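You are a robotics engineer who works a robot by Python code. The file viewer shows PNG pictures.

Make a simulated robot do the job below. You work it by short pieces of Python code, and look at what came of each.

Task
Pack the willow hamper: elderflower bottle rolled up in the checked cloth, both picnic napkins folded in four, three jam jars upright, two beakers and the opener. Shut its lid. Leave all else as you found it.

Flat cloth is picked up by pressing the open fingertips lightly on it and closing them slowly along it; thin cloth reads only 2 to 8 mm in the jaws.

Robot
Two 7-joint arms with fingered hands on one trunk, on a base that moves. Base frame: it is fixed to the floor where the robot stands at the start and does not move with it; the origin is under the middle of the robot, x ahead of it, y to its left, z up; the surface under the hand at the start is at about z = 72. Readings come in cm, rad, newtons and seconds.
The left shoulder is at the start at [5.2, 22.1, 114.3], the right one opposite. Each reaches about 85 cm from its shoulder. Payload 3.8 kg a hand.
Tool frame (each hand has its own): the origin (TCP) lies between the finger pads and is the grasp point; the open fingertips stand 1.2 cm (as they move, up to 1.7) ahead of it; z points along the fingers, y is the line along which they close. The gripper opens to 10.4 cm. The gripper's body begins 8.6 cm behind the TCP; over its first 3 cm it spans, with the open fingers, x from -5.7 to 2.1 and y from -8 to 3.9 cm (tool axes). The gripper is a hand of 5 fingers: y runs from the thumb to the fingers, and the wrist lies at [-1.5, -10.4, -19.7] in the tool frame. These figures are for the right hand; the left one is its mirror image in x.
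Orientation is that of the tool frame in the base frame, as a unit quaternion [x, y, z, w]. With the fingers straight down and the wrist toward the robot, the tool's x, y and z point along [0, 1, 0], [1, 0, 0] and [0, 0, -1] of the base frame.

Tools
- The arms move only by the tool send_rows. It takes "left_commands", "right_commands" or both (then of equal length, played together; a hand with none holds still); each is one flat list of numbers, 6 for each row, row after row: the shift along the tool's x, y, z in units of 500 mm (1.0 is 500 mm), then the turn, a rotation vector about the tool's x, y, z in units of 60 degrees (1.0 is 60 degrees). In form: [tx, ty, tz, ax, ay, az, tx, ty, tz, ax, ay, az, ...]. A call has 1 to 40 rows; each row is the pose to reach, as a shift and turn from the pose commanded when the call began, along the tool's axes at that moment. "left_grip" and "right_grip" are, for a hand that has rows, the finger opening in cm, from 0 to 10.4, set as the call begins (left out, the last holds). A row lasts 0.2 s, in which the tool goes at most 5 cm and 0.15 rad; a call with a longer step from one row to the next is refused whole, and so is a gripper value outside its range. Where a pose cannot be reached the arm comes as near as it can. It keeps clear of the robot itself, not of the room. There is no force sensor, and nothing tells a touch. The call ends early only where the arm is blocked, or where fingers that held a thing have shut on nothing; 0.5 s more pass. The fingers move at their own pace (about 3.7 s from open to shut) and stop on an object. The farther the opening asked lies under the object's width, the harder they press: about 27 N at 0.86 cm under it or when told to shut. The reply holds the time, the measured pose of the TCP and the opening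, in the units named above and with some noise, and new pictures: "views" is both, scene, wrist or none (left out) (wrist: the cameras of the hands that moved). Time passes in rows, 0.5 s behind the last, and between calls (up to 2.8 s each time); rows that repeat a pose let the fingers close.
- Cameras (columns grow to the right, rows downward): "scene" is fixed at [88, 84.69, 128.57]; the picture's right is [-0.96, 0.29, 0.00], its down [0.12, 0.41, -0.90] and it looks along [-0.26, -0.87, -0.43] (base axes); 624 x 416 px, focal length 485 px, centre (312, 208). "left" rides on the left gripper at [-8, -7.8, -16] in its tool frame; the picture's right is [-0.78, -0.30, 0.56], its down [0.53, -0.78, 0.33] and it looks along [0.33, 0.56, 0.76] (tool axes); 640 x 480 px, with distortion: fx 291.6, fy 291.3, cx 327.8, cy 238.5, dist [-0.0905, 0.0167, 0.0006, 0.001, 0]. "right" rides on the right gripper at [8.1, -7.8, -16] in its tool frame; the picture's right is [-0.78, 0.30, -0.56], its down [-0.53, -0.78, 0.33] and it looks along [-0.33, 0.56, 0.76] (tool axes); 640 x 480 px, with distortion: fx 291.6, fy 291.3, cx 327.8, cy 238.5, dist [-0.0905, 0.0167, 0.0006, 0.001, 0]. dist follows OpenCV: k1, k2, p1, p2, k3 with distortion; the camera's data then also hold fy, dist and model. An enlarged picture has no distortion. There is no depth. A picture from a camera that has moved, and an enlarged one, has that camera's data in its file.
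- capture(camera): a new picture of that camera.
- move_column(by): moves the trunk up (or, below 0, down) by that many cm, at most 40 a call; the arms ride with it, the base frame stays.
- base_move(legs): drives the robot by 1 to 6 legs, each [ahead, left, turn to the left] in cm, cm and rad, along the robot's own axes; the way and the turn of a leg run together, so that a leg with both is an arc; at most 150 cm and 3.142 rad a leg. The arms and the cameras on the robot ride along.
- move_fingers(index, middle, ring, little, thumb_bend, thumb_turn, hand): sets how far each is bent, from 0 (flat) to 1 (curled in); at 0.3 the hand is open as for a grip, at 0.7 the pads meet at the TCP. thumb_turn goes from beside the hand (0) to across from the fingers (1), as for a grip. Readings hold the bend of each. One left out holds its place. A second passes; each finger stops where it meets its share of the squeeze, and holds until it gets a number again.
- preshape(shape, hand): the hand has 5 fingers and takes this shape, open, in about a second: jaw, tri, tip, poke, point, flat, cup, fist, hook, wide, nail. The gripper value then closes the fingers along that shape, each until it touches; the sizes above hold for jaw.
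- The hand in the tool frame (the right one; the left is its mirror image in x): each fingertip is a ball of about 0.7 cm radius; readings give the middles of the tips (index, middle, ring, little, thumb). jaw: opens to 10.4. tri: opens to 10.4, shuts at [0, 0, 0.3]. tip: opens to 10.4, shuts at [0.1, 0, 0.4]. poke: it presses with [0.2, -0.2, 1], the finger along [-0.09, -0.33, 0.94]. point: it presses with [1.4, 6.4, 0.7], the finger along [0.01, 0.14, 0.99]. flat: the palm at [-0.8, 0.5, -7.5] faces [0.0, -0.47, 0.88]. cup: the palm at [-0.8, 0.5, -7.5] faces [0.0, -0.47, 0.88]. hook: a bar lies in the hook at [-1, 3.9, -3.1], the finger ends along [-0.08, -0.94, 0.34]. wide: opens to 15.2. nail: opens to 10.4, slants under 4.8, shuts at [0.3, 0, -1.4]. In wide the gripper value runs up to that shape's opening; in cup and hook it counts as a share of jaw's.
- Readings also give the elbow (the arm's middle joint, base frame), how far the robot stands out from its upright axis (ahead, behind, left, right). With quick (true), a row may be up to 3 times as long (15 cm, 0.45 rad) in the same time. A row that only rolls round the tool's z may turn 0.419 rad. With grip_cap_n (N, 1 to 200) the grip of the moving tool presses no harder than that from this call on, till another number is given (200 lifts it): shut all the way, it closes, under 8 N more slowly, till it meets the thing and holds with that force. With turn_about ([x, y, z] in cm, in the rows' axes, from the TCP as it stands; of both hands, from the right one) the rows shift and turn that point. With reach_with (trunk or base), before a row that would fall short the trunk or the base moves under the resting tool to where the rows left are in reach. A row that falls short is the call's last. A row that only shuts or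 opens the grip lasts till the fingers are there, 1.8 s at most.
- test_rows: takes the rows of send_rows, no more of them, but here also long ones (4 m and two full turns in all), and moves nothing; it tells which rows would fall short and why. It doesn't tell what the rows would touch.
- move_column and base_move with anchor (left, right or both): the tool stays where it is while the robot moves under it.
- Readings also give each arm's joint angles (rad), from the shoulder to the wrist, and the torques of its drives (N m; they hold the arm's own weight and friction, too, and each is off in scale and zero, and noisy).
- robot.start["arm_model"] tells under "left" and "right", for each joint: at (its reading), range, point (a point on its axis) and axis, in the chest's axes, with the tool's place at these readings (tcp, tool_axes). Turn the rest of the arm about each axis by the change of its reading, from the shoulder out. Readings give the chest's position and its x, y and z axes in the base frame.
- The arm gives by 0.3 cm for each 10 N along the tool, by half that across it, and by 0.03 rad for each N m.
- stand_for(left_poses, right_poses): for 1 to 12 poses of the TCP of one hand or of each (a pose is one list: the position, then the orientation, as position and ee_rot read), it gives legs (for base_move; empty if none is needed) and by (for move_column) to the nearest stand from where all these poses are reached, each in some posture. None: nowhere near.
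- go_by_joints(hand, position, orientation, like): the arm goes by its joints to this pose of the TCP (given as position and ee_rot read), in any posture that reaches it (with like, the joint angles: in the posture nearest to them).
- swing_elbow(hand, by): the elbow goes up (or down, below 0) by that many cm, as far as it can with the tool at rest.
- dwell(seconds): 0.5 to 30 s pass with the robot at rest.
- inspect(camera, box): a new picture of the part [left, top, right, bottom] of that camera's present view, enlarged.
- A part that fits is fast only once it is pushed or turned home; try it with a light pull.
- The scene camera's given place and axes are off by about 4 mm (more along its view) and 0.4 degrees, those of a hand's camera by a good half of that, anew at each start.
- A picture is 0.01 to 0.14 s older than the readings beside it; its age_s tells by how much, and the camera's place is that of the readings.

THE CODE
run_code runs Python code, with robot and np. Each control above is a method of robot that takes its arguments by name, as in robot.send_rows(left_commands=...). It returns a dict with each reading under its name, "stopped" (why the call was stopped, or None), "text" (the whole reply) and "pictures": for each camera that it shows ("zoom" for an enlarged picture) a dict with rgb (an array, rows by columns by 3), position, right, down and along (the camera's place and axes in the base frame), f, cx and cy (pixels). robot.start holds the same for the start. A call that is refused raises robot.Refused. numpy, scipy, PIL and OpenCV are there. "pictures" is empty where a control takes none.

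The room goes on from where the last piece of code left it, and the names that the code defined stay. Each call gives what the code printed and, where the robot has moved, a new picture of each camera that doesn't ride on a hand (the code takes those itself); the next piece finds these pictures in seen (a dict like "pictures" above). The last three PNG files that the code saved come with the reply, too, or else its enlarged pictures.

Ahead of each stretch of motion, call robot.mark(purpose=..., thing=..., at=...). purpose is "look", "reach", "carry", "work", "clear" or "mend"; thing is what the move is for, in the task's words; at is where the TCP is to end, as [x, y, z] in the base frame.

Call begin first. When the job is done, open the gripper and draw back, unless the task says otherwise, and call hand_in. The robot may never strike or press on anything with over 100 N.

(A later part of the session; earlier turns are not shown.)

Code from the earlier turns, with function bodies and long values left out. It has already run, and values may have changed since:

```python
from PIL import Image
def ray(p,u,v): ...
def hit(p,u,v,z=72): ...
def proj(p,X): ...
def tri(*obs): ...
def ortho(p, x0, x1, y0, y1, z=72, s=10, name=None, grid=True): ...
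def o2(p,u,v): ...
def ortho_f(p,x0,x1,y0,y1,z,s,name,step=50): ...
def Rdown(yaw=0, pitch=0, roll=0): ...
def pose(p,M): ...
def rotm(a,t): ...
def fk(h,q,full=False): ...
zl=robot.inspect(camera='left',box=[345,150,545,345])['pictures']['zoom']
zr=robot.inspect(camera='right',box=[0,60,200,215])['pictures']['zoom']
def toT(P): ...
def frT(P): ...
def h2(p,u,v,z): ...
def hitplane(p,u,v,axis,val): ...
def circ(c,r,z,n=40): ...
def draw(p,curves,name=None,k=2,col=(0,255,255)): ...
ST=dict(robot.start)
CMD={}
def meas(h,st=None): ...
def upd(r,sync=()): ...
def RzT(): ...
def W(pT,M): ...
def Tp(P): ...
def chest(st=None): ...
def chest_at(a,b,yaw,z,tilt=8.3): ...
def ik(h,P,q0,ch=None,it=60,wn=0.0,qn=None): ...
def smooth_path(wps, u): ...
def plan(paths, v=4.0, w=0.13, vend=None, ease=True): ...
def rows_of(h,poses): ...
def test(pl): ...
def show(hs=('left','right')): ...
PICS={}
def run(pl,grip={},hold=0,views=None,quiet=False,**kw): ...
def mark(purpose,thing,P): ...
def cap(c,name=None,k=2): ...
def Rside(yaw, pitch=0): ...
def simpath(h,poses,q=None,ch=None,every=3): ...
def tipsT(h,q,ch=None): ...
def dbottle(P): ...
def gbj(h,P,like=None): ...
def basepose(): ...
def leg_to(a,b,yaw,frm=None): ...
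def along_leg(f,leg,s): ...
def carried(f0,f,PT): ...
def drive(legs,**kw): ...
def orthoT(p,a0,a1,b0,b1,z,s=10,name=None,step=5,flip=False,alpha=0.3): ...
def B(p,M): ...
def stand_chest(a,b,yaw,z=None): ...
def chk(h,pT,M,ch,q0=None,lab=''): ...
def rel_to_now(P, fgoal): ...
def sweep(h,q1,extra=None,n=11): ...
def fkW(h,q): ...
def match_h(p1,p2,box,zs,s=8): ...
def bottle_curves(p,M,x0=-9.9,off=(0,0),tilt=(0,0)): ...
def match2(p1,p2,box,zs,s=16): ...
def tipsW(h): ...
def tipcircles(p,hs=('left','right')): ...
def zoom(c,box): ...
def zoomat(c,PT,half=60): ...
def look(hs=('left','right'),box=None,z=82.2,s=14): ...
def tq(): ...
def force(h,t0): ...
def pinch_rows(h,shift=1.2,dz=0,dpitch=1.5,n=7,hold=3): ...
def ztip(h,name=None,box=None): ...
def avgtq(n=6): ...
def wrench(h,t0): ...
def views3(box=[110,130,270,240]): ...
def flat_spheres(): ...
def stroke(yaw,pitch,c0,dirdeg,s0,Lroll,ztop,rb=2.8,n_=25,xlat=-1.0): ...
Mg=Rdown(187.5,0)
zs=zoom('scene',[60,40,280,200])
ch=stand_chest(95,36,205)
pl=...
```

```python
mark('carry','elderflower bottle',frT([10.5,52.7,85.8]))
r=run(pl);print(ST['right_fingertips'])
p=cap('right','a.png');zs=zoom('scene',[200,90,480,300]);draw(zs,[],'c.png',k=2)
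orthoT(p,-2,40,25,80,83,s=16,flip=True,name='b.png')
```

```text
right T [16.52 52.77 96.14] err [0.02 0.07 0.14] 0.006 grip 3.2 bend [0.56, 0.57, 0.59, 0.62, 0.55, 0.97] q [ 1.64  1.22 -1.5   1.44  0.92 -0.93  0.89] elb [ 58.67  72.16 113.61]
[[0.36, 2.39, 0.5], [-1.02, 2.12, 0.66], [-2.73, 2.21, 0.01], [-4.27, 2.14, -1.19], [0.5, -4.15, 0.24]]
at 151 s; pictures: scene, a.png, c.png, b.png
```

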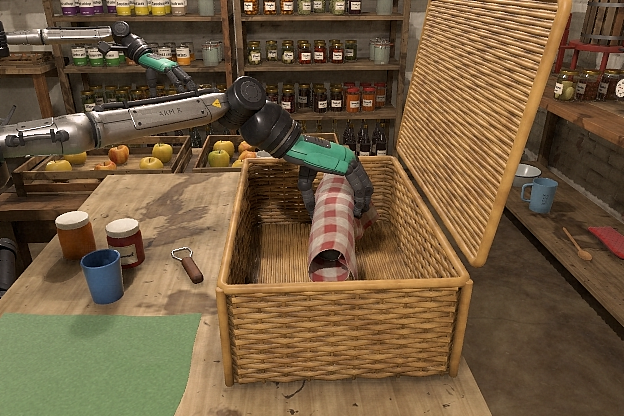

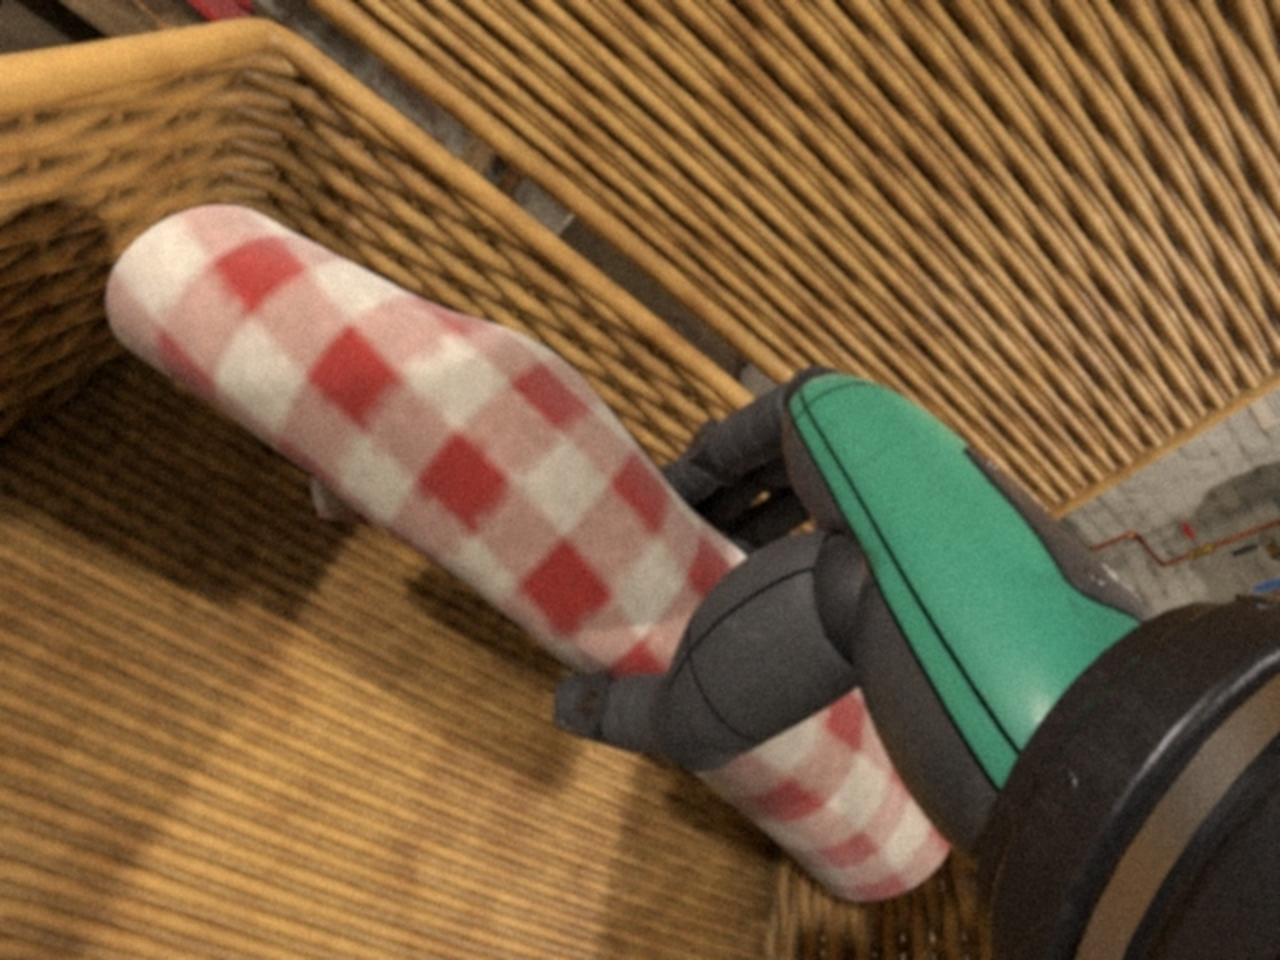

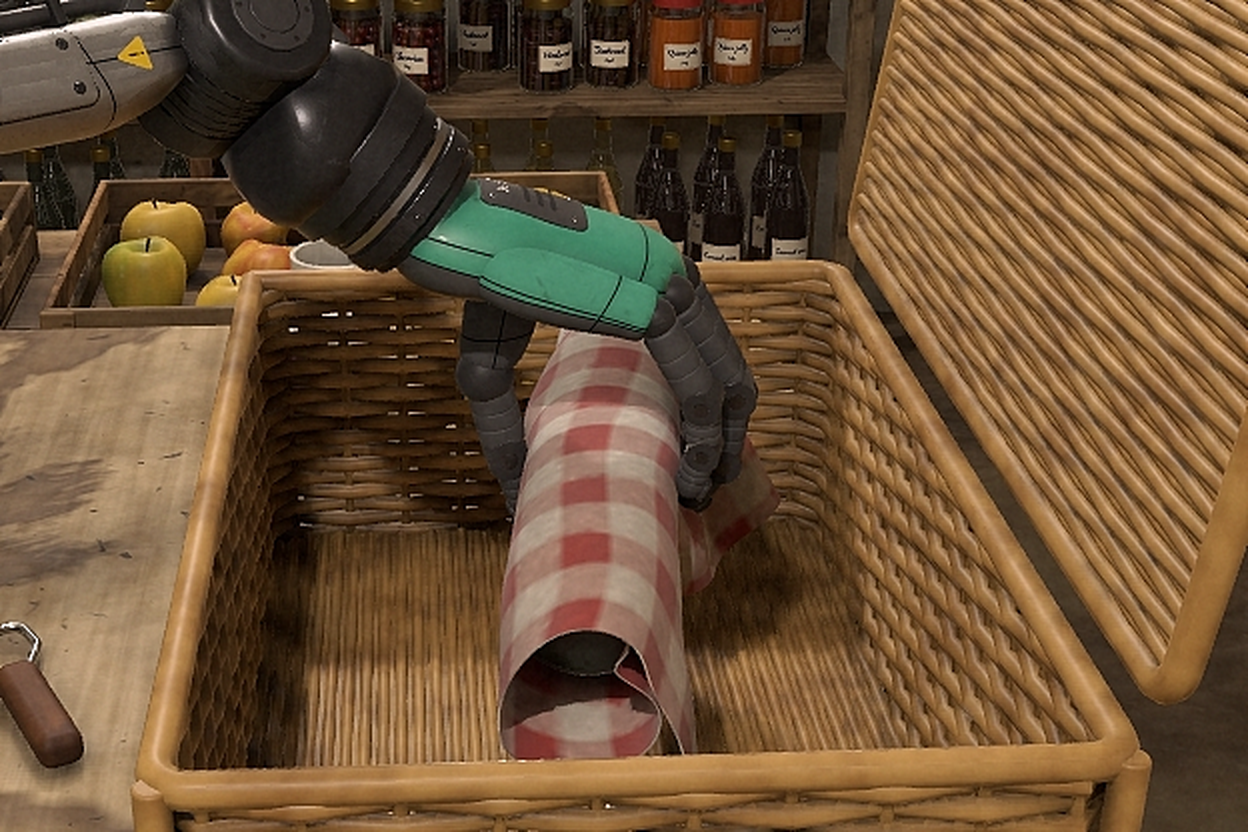

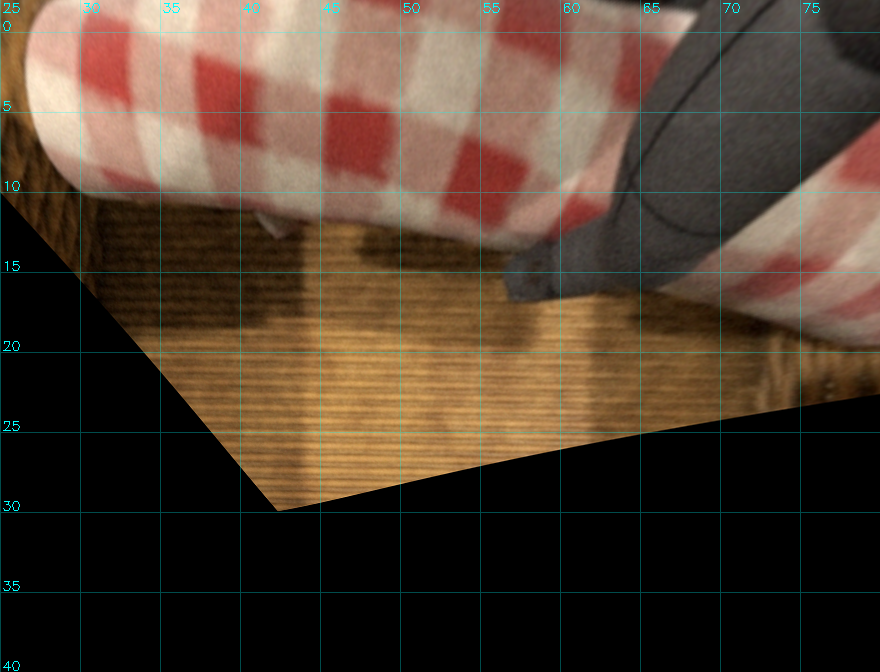

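```python
print('rim back',[h2(p,u,v,97) for u,v in [(285,40),(500,215),(740,395)]],'left rim',h2(p,100,65,97))
Mh=Rdown(186.5,13)
t0=tq()
pl=plan({'right':[W([17,52.7,91.5],Mh),W([14.3,52.7,88.3],Mh),W([11.2,52.7,86.9],Mh),W([10.2,52.7,86.1],Mh)]},v=[2.2,1.5,1.2,0.7])
r=run(pl);print(ST['right_fingertips'],ST['right_joint torques'])
p=cap('right','a.png');zs=zoom('scene',[260,130,470,290]);draw(zs,[],'c.png',k=2)
```

```text
rim back [array([ 4.32, 31.79, 97.  ]), array([ 5.12, 41.87, 97.  ]), array([ 4.69, 55.02, 97.  ])] left rim [11.77 31.15 97.  ]
right T [10.24 52.71 86.22] err [0.04 0.01 0.12] 0.004 grip 3.14 bend [0.57, 0.58, 0.6, 0.62, 0.55, 0.97] q [ 1.48  0.96 -1.55  0.94  1.11 -0.55  0.59] elb [ 55.23  66.06 110.09]
[[0.51, 2.29, 0.57], [-1.2, 2.15, 0.63], [-2.71, 2.05, 0.01], [-4.32, 1.98, -1.24], [0.5, -4.15, 0.24]] [17.75, 4.37, 8.77, 0.83, -0.53, 1.71, 0.23]
at 160 s; pictures: scene, a.png, c.png
```

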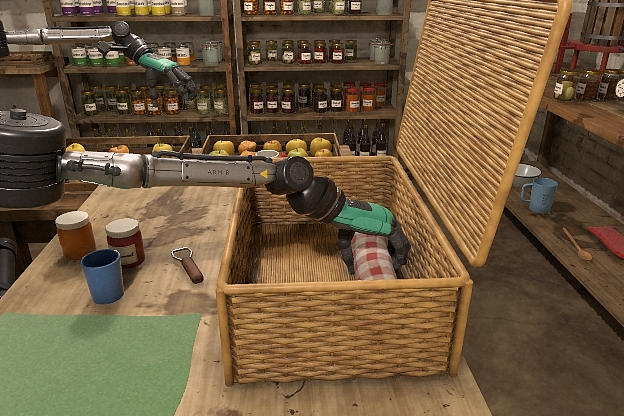

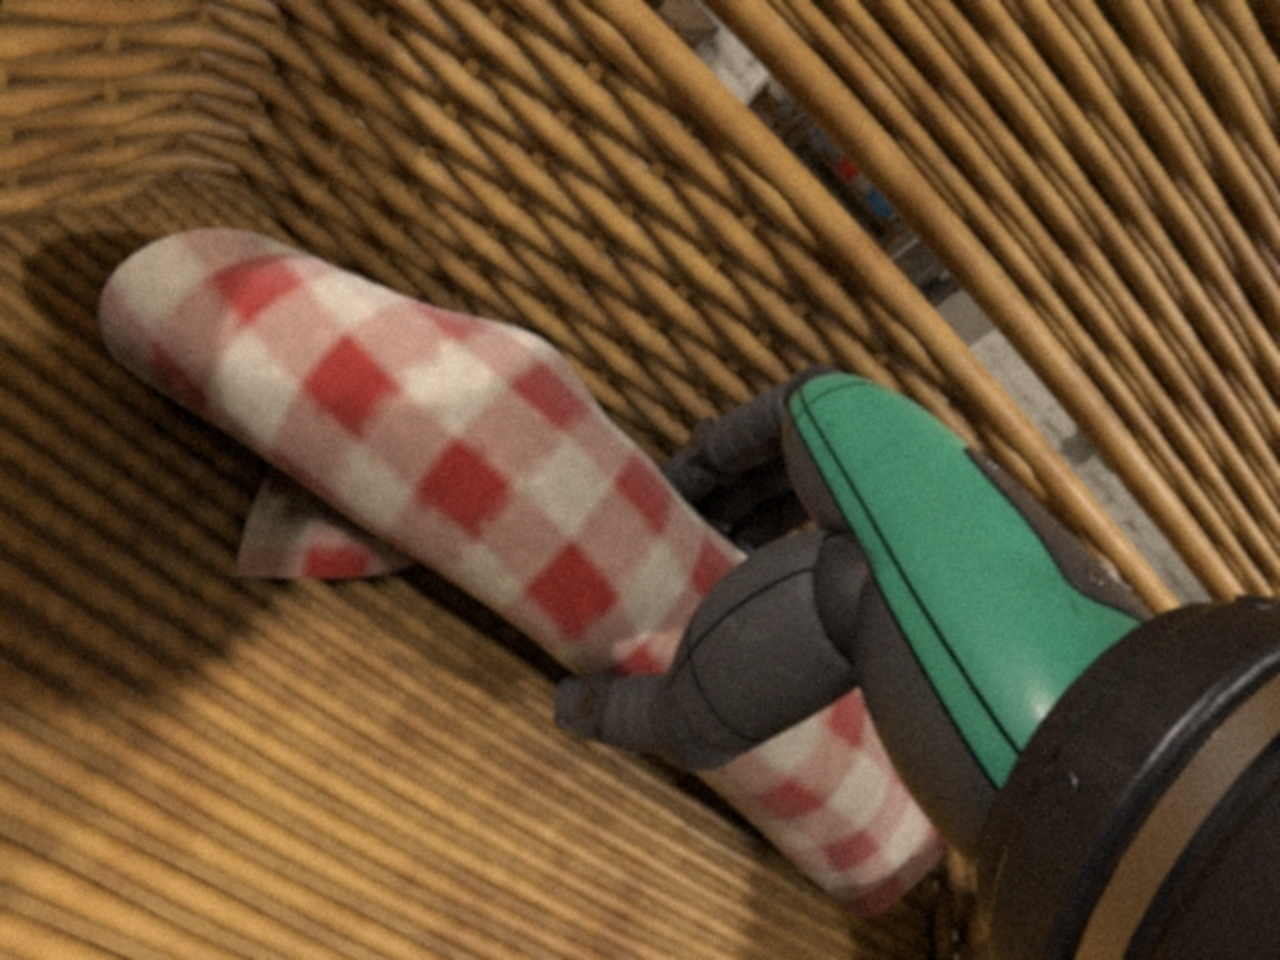

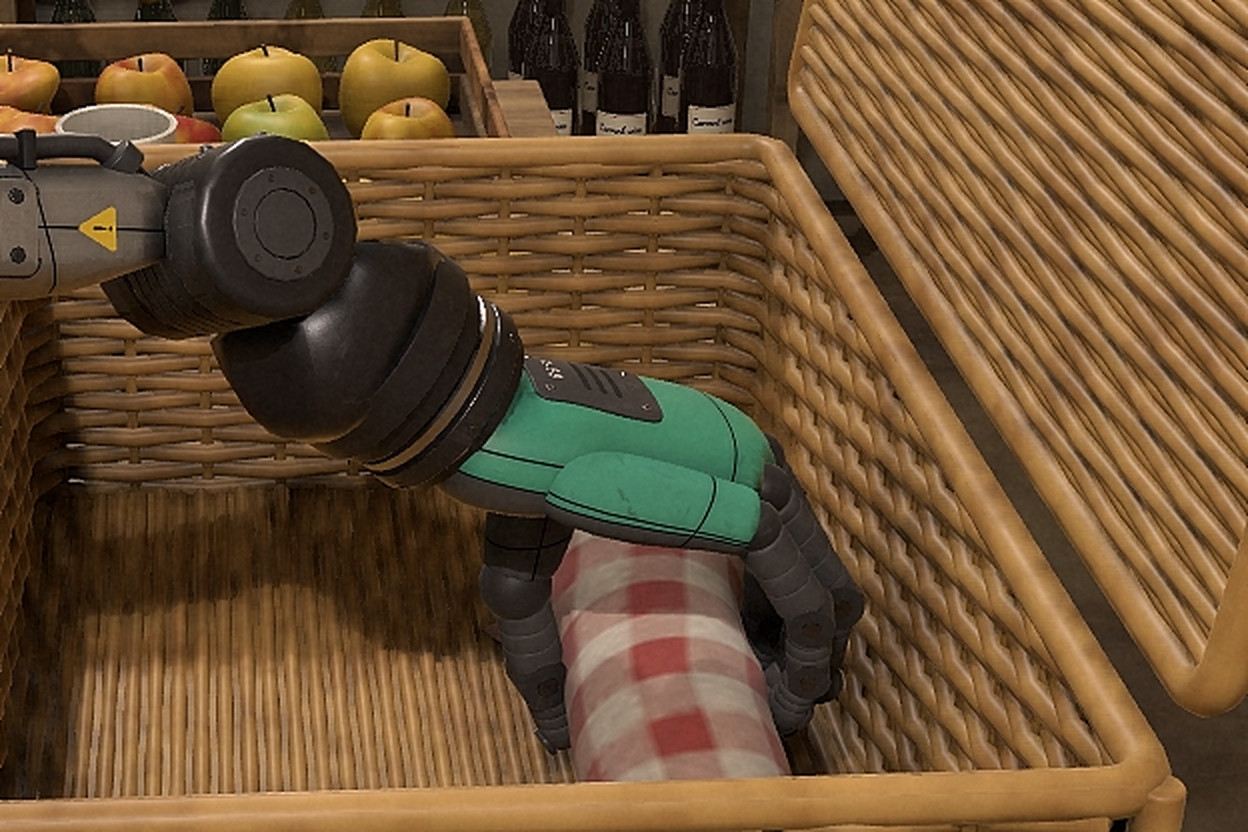

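```python
t0=tq()
r=run(plan({'right':[W([10.2,52.7,85.55],Mh)]},v=0.5));print(force('right',t0),ST['right_fingertips'])
```

```text
right T [10.26 52.78 85.73] err [0.06 0.08 0.18] 0.004 grip 3.14 bend [0.57, 0.58, 0.6, 0.62, 0.55, 0.97] q [ 1.47  0.96 -1.55  0.93  1.11 -0.54  0.59] elb [ 55.26  65.95 109.98]
[1.03 0.81 1.38] [[0.51, 2.29, 0.57], [-1.2, 2.15, 0.63], [-2.71, 2.05, 0.01], [-4.33, 2.16, -1.23], [0.5, -4.15, 0.24]]
at 164 s; pictures: scene
```

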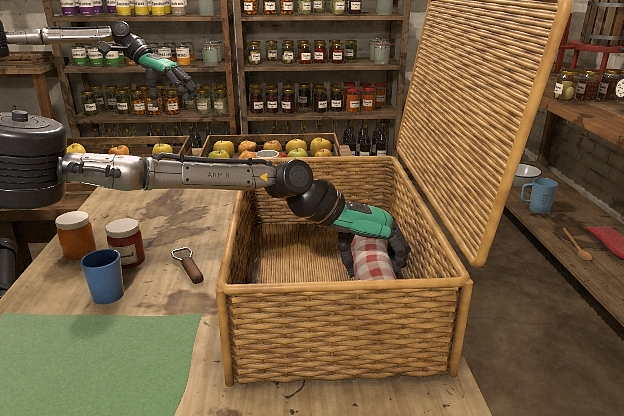

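```python
mark('clear','elderflower bottle',frT([24,38,106]))
r=run({'right':[W([10.2+0.22*i,52.7,85.35],Mh) for i in (0,0,1,2,3,4,4)]},grip={'right':6.8})
print(ST['right_fingertips'])
p=cap('right','b.png')
pl=plan({'right':[W([11.6,52.7,90.5],Mh),W([16,50,100],Rdown(188,12)),W([27,42,107],Rdown(200,10))]},v=[1.5,3,4]);test(pl)
r=run(pl)
p=cap('right','a.png');zs=zoom('scene',[260,130,470,290]);draw(zs,[],'c.png',k=2)
```

```text
right T [11.13 52.73 85.47] err [0.05 0.03 0.12] 0.004 grip 6.8 bend [0.44, 0.44, 0.44, 0.45, 0.44, 0.99] q [ 1.46  0.99 -1.55  0.99  1.06 -0.55  0.65] elb [ 55.59  66.74 110.01]
[[0.61, 4.07, 0.47], [-1.14, 4.09, 0.39], [-2.71, 4.24, -0.05], [-4.26, 4.3, -1.32], [0.01, -4.21, 0.31]]
13 rows: every row is in reach
right T [ 27.05  42.07 107.12] err [0.05 0.07 0.12] 0.006 grip 6.8 bend [0.44, 0.44, 0.44, 0.45, 0.44, 0.99] q [ 1.86  1.25 -1.44  1.78  1.17 -1.16  0.69] elb [ 59.38  73.04 116.4 ]
at 175 s; pictures: scene, b.png, a.png, c.png
```

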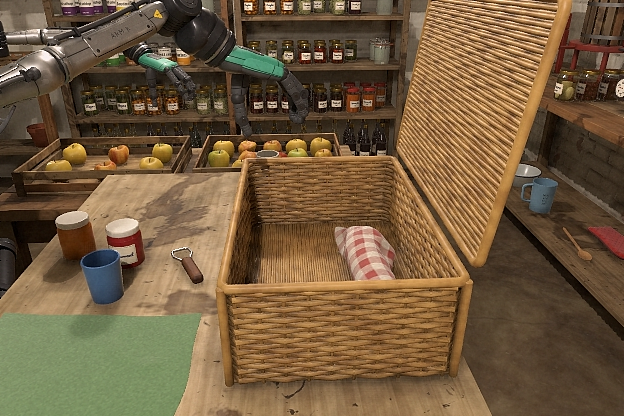

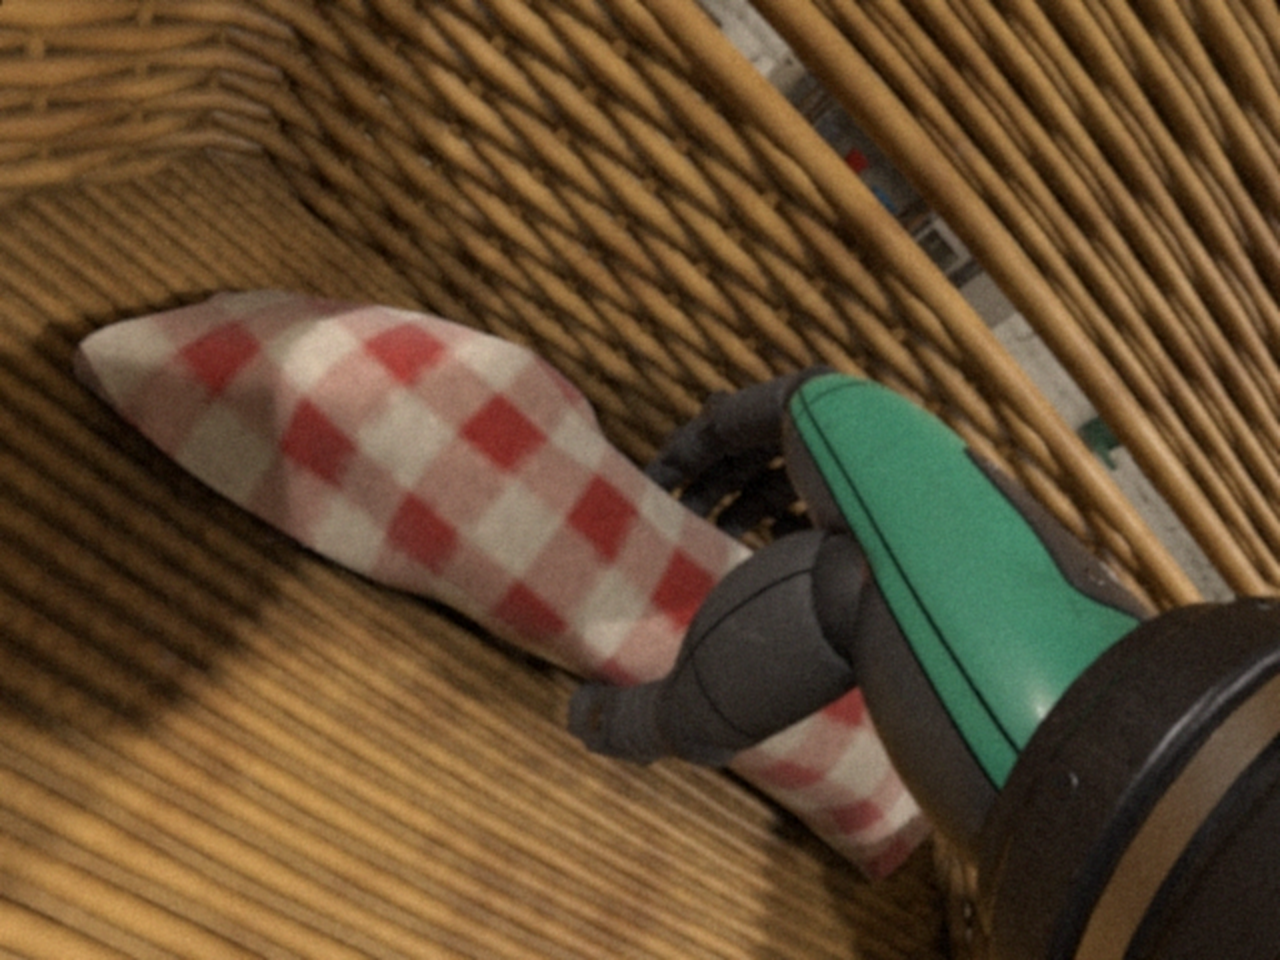

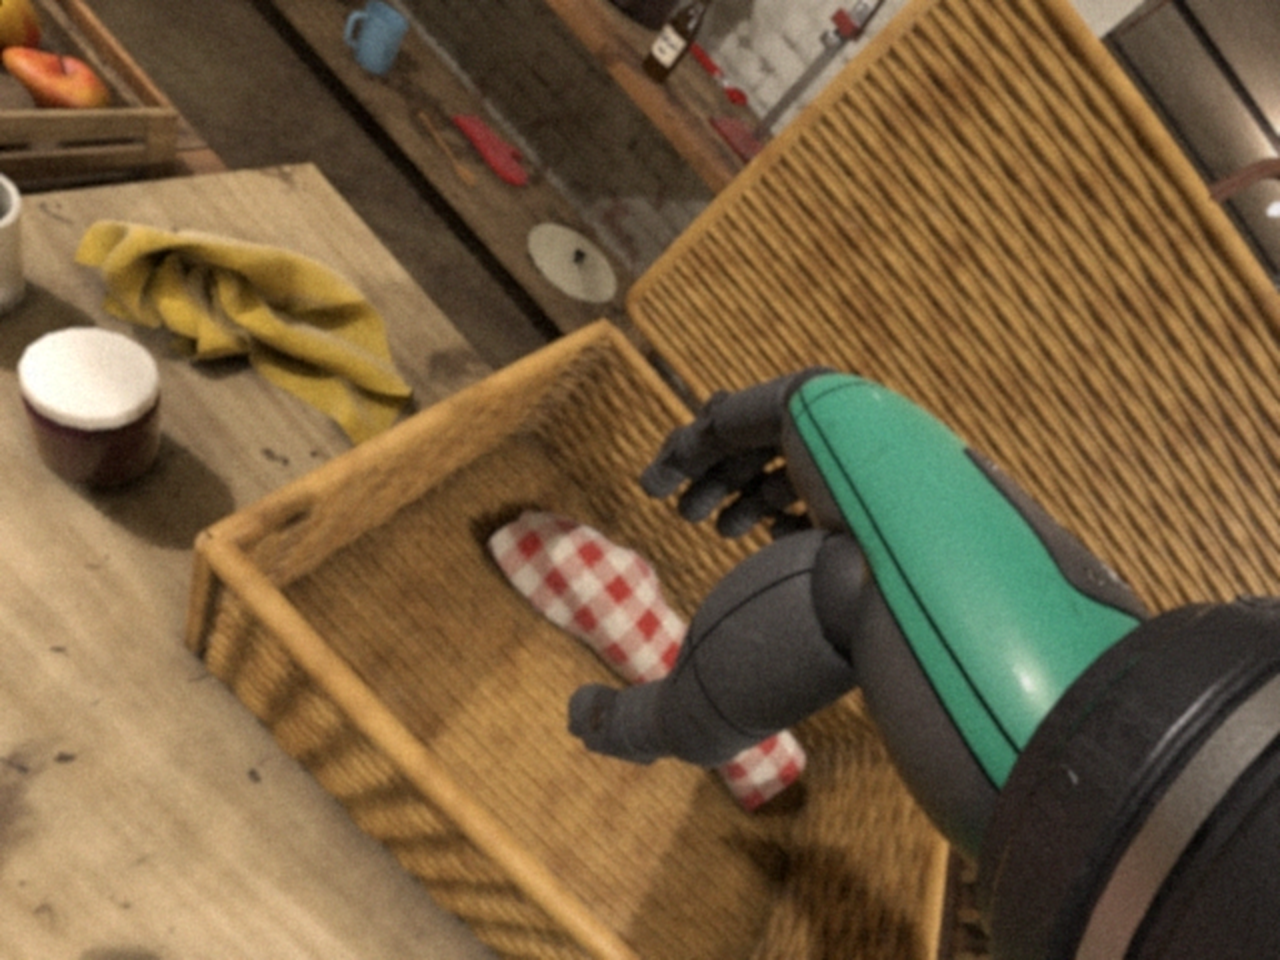

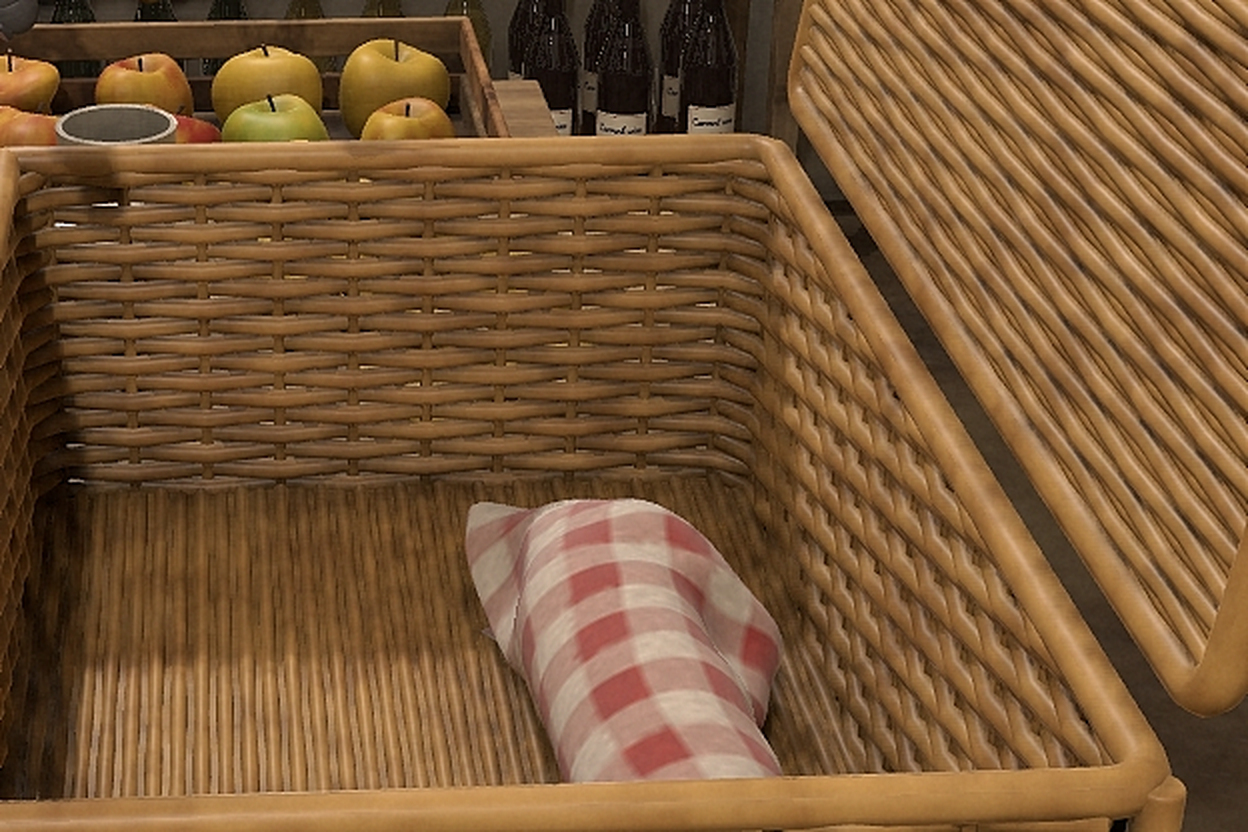

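```python
CMD['right']=meas('right')
Ry=PICS['right'];zy=zoom('right',[20,85,230,242]);draw(zy,[],'a.png',k=2)
for n_,(u,v) in {'C1':(993,682),'C2':(245,615),'C3':(993,258),'bump':(300,567),'edge fold':(302,762),'fold low':(348,818),'mid':(660,880),'e2':(870,830)}.items(): print(n_,h2(zl,u,v,82.8))
print('C2',toT(tri(o2(zl,245,615),o2(zr,225,135))[0]),'bump',toT(tri(o2(zl,300,567),o2(zr,330,178))[0]),'C3',toT(tri(o2(zl,993,258),o2(zr,1092,767))[0]),'fold',toT(tri(o2(zl,302,762),o2(zr,0,210))[0]))
a=orthoT(zl,0,35,-2,34,83,s=20,flip=True);b=orthoT(zy,0,35,-2,34,83,s=20,flip=True)
Image.fromarray(np.hstack([a,b])).save('b.png')
orthoT(Ry,0,36,28,76,86,s=20,flip=True,name='c.png')
```

```text
C1 [ 9.19  9.75 82.8 ]
C2 [16.1  26.72 82.8 ]
C3 [18.59  6.06 82.8 ]
bump [16.97 24.71 82.8 ]
edge fold [11.47 25.87 82.8 ]
fold low [ 9.7  24.88 82.8 ]
mid [ 6.63 17.64 82.8 ]
e2 [ 6.77 13.08 82.8 ]
C2 [15.72 26.64 82.9 ] bump [16.04 24.12 84.21] C3 [18.81  5.97 82.09] fold [11.09 25.61 83.41]
at 177 s; pictures: a.png, b.png, c.png
```

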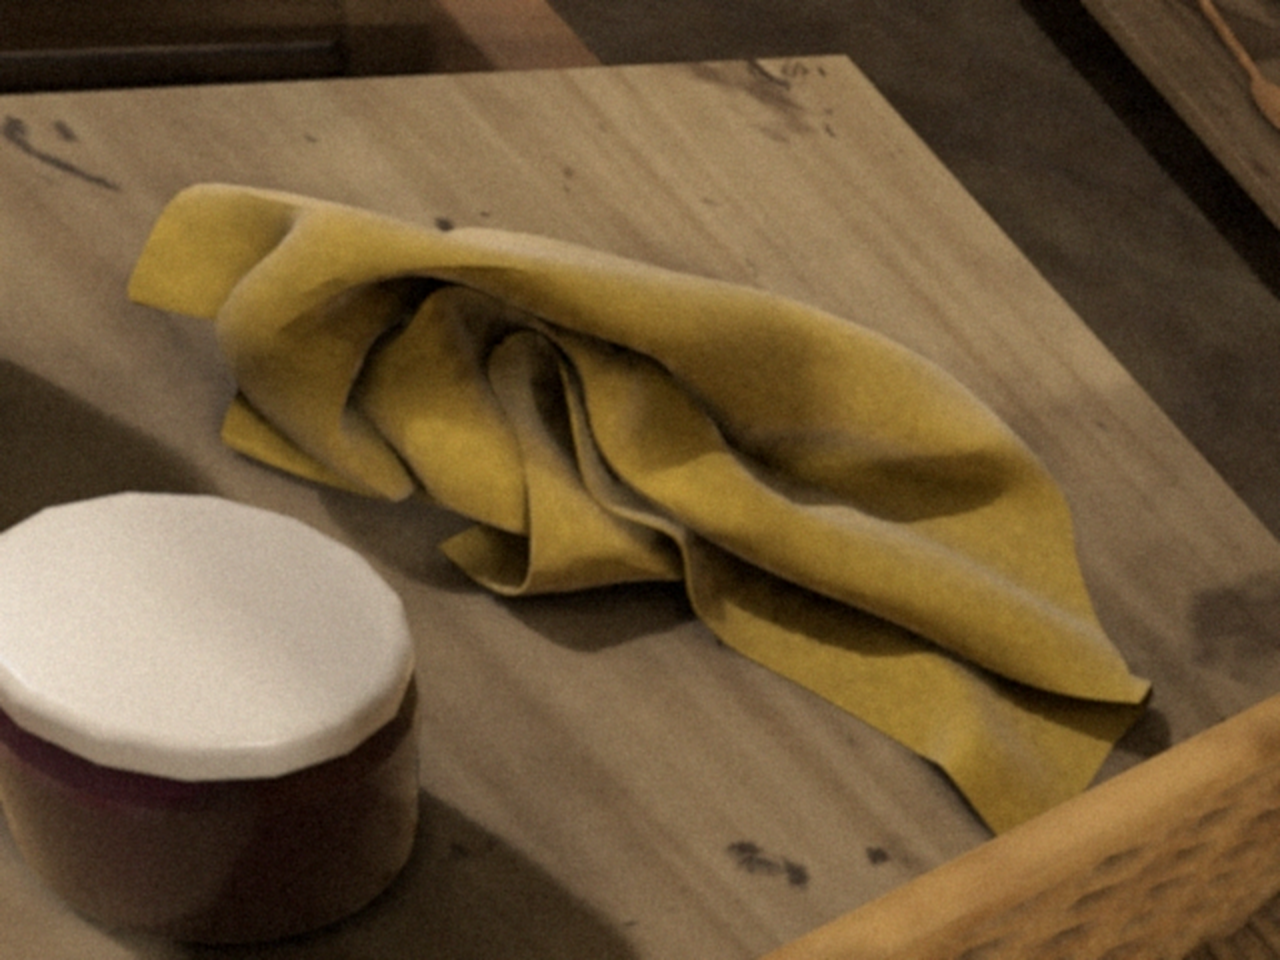

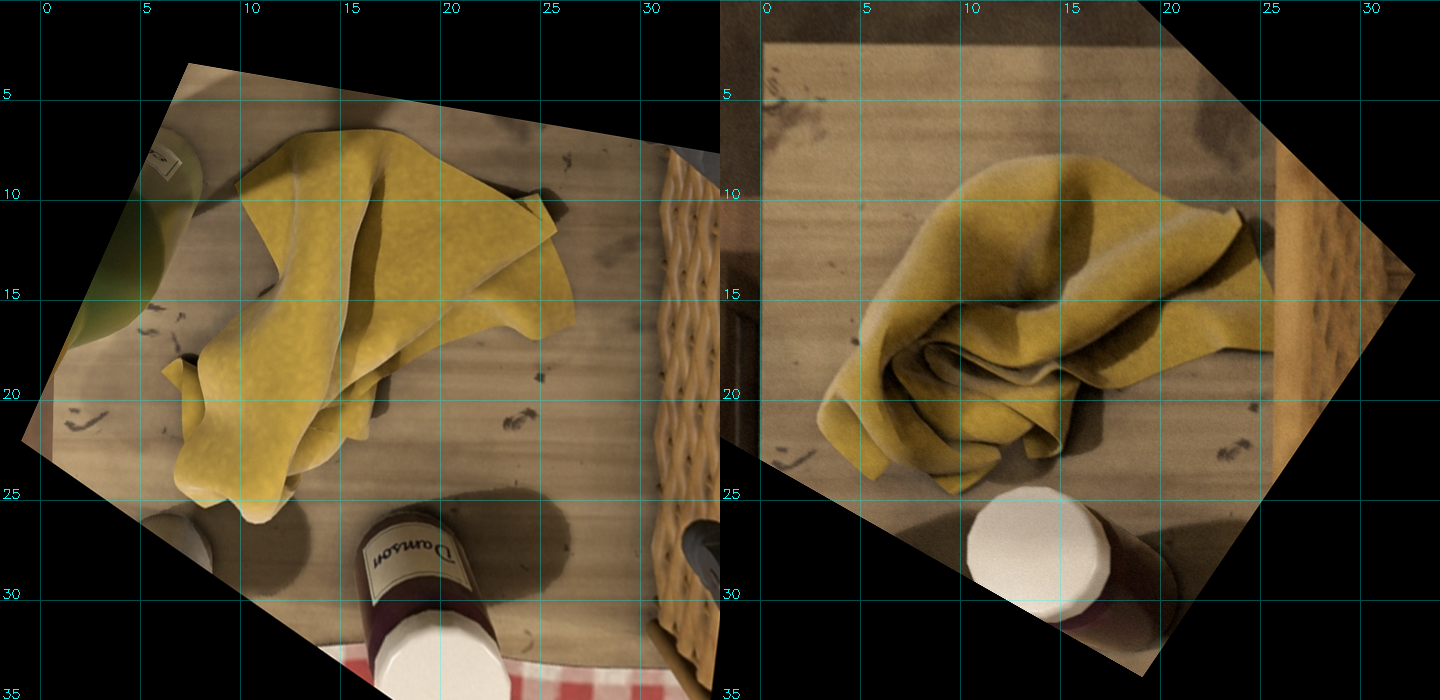

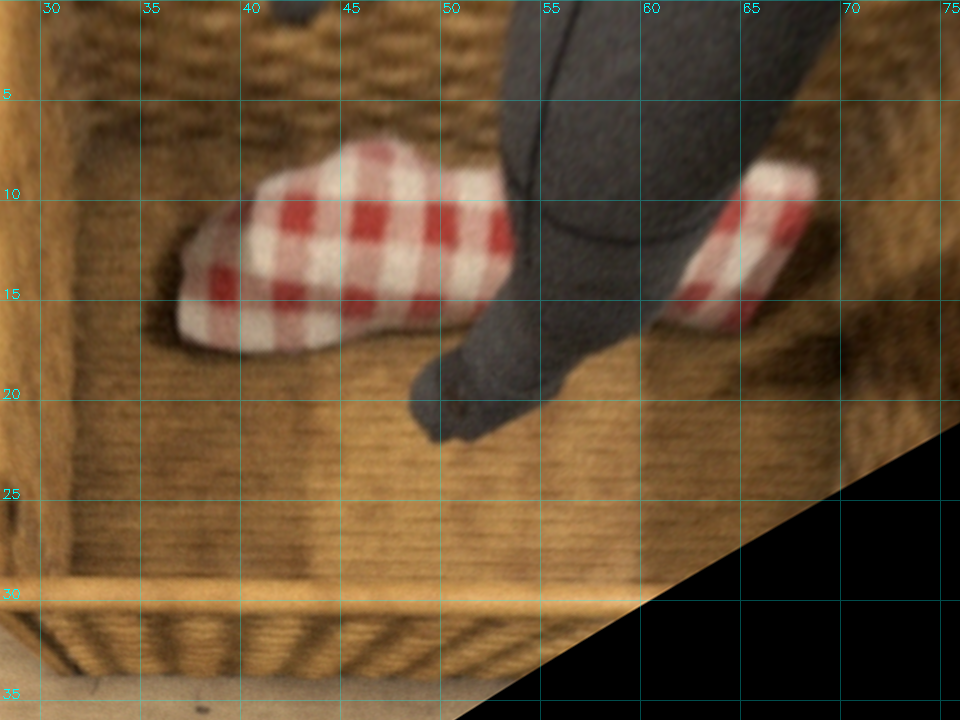

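```python
ch=stand_chest(94.5,34,147)
chk('left',[9.7,12,83.5],Rdown(167,0),ch,q0=ST['left_joint angles'])
chk('left',[22,12,130],Rdown(167,55),ch,q0=ST['left_joint angles'])
qq=np.array(ST['left_joint angles'])
for hd in [205,190,175,160,147]:
    qq,e_,a_,J=ik('left',meas('left'),qq,stand_chest(95,35,hd));print(hd,qq,round(e_,2),J[3])
```

```text
left [ 1.03  0.82 -0.12  0.62  0.75 -1.   -0.27] err 0.0 0.00 d 61 elb [ 52.  10. 104.] wr [ 20.   8. 103.]
 left [ 1.3   1.96 -0.73  1.87  0.98 -0.5   0.81] err 0.0 0.00 d 42 elb [ 70.  -9. 120.] wr [ 43.   6. 133.]
205 [ 1.73  1.21 -1.59  1.46  2.24 -0.88 -0.89] 0.0 [ 99.34 -16.34 114.43]
190 [ 1.74  1.67 -1.6   1.67  2.22 -0.88 -0.88] 0.0 [ 99.39 -16.49 114.24]
175 [ 1.76  2.11 -1.6   1.78  2.24 -0.94 -0.94] 0.0 [ 98.65 -14.15 113.69]
160 [ 1.78  2.51 -1.58  1.78  2.28 -1.05 -1.04] 0.0 [ 96.87 -10.07 112.86]
147 [ 2.85  2.57 -1.2   1.67  1.36 -2.01 -0.93] 0.48 [78.12 -2.13 93.96]
at 177 s; pictures: none, as the robot has not moved
```

```python
fg=np.array([94.5,34,np.radians(147)])
PL=rel_to_now(([33,16,105],Rdown(160,8)),fg);PR=W([45,41,107],Rdown(215,15))
print(Tp(PL)[0])
pl=plan({'left':[PL],'right':[PR]});test(pl)
mark('reach','yellow napkin',frT([9.8,12,83.5]))
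r=run(pl,grip={'left':5.0})
if not r['stopped']:
    r=drive([leg_to(94.5,34,147)]);show()
pl=plan({'left':[W([20,13,98],Rdown(165,5)),W([11.5,11.8,90],Rdown(167,0))]},v=[4,3]);test(pl)
cap('left','a.png')
```

```text
[ 78.73 -25.79 105.  ]
11 rows: every row is in reach
left T [ 78.85 -25.71 105.09] err [0.12 0.07 0.09] 0.004 grip 5.02 bend [0.51, 0.51, 0.51, 0.51, 0.5, 1.0] q [ 1.89  1.96 -1.43  2.13  1.36 -1.14  0.45] elb [119.73  -8.18 113.39]
right T [ 44.98  40.98 106.97] err [-0.02 -0.02 -0.03] 0.009 grip 6.8 bend [0.44, 0.44, 0.44, 0.45, 0.44, 0.99] q [ 1.83  1.67 -1.34  2.45  1.27 -1.07  0.73] elb [ 69.12  80.46 115.19]
base [94.26 34.17] 146.9 None [50.0, 37.0, 56.0, 58.0] grips 5.02 6.8
left T [ 32.93  15.63 105.05] err [0. 0. 0.] 0.000 grip 5.02 bend [0.51, 0.51, 0.51, 0.51, 0.5, 1.0] q [ 1.89  1.96 -1.43  2.13  1.36 -1.14  0.44] elb [ 69.34  -9.82 113.38]
right T [ 71.72  79.58 106.99] err [0. 0. 0.] 0.000 grip 6.8 bend [0.44, 0.44, 0.44, 0.45, 0.44, 0.99] q [ 1.83  1.67 -1.34  2.45  1.28 -1.07  0.73] elb [118.03  79.9  115.21]
10 rows: every row is in reach
at 185 s; pictures: scene, a.png
```

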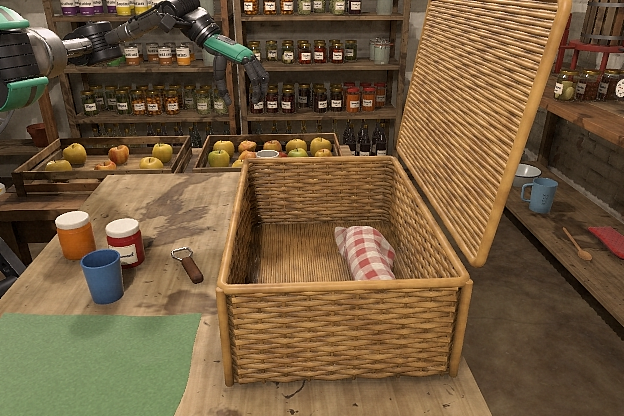

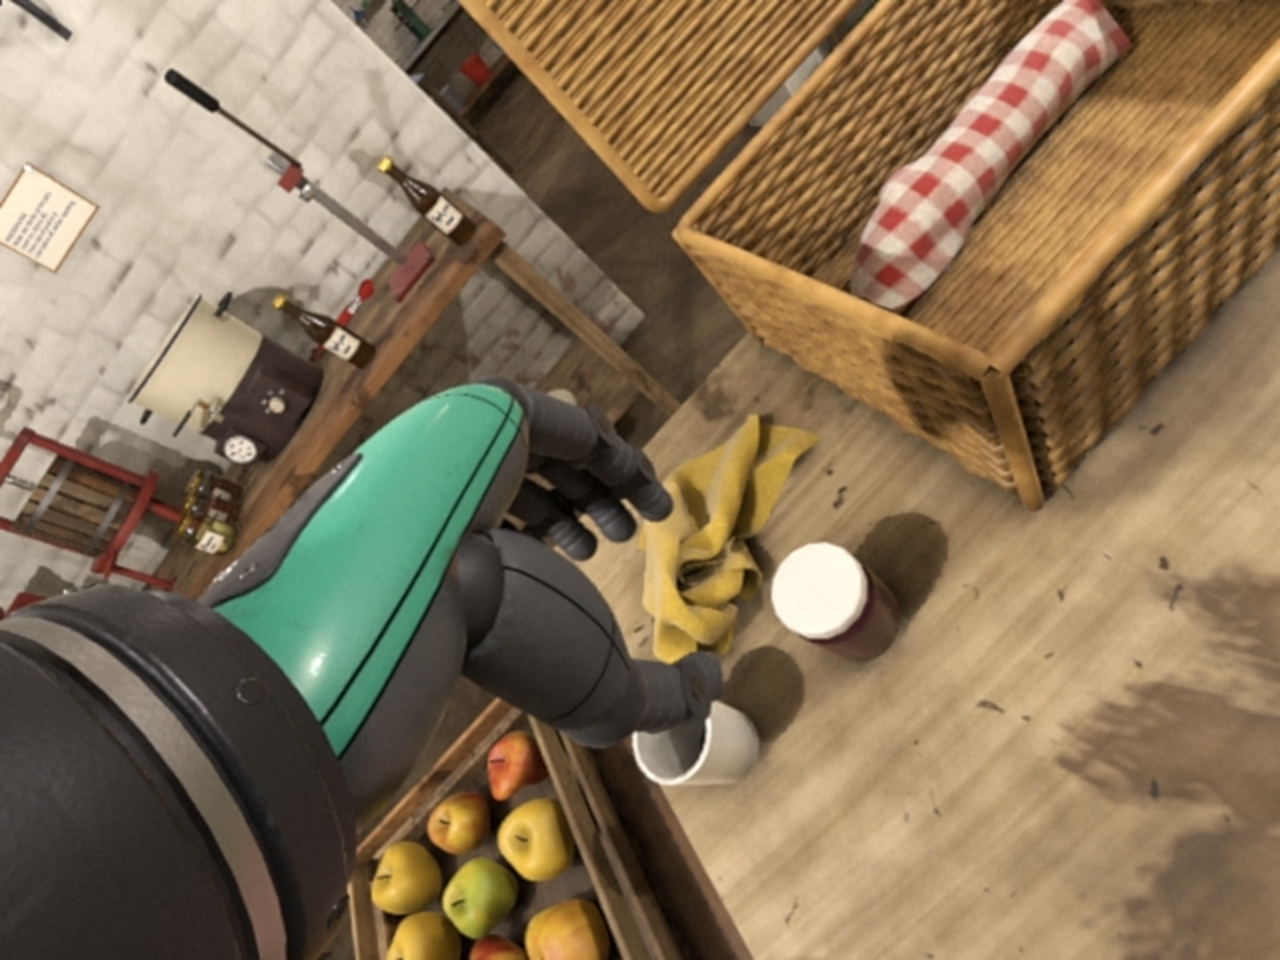

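```python
La=PICS['left']
r=run(pl)
look(['left'],z=82.5);Lb=PICS['left']
zb=zoom('left',[250,150,560,382])
a=orthoT(zl,0,35,-2,34,82.6,s=20,flip=True);b=orthoT(Lb,0,35,-2,34,82.6,s=20,flip=True)
Image.fromarray(np.hstack([a,b])).save('b.png')
for z in [82,82.5,83]: print(z,h2(La,840,495,z),h2(La,830,471,z),h2(zl,295,436,z),h2(zl,277,511,z))
```

```text
left T [11.54 11.83 89.97] err [ 0.04  0.03 -0.03] 0.002 grip 5.02 bend [0.51, 0.51, 0.51, 0.51, 0.5, 1.0] q [ 1.61  1.27 -1.58  0.98  1.56 -0.81  0.07] elb [ 53.62   1.83 113.3 ]
82 [20.65 23.82 82.  ] [18.55 24.82 82.  ] [21.49 24.26 82.  ] [19.3  25.37 82.  ]
82.5 [20.97 23.76 82.5 ] [18.9  24.75 82.5 ] [21.23 24.08 82.5 ] [19.06 25.17 82.5 ]
83 [21.29 23.71 83.  ] [19.25 24.69 83.  ] [20.96 23.89 83.  ] [18.83 24.97 83.  ]
at 187 s; pictures: scene, a.png, b.png
```

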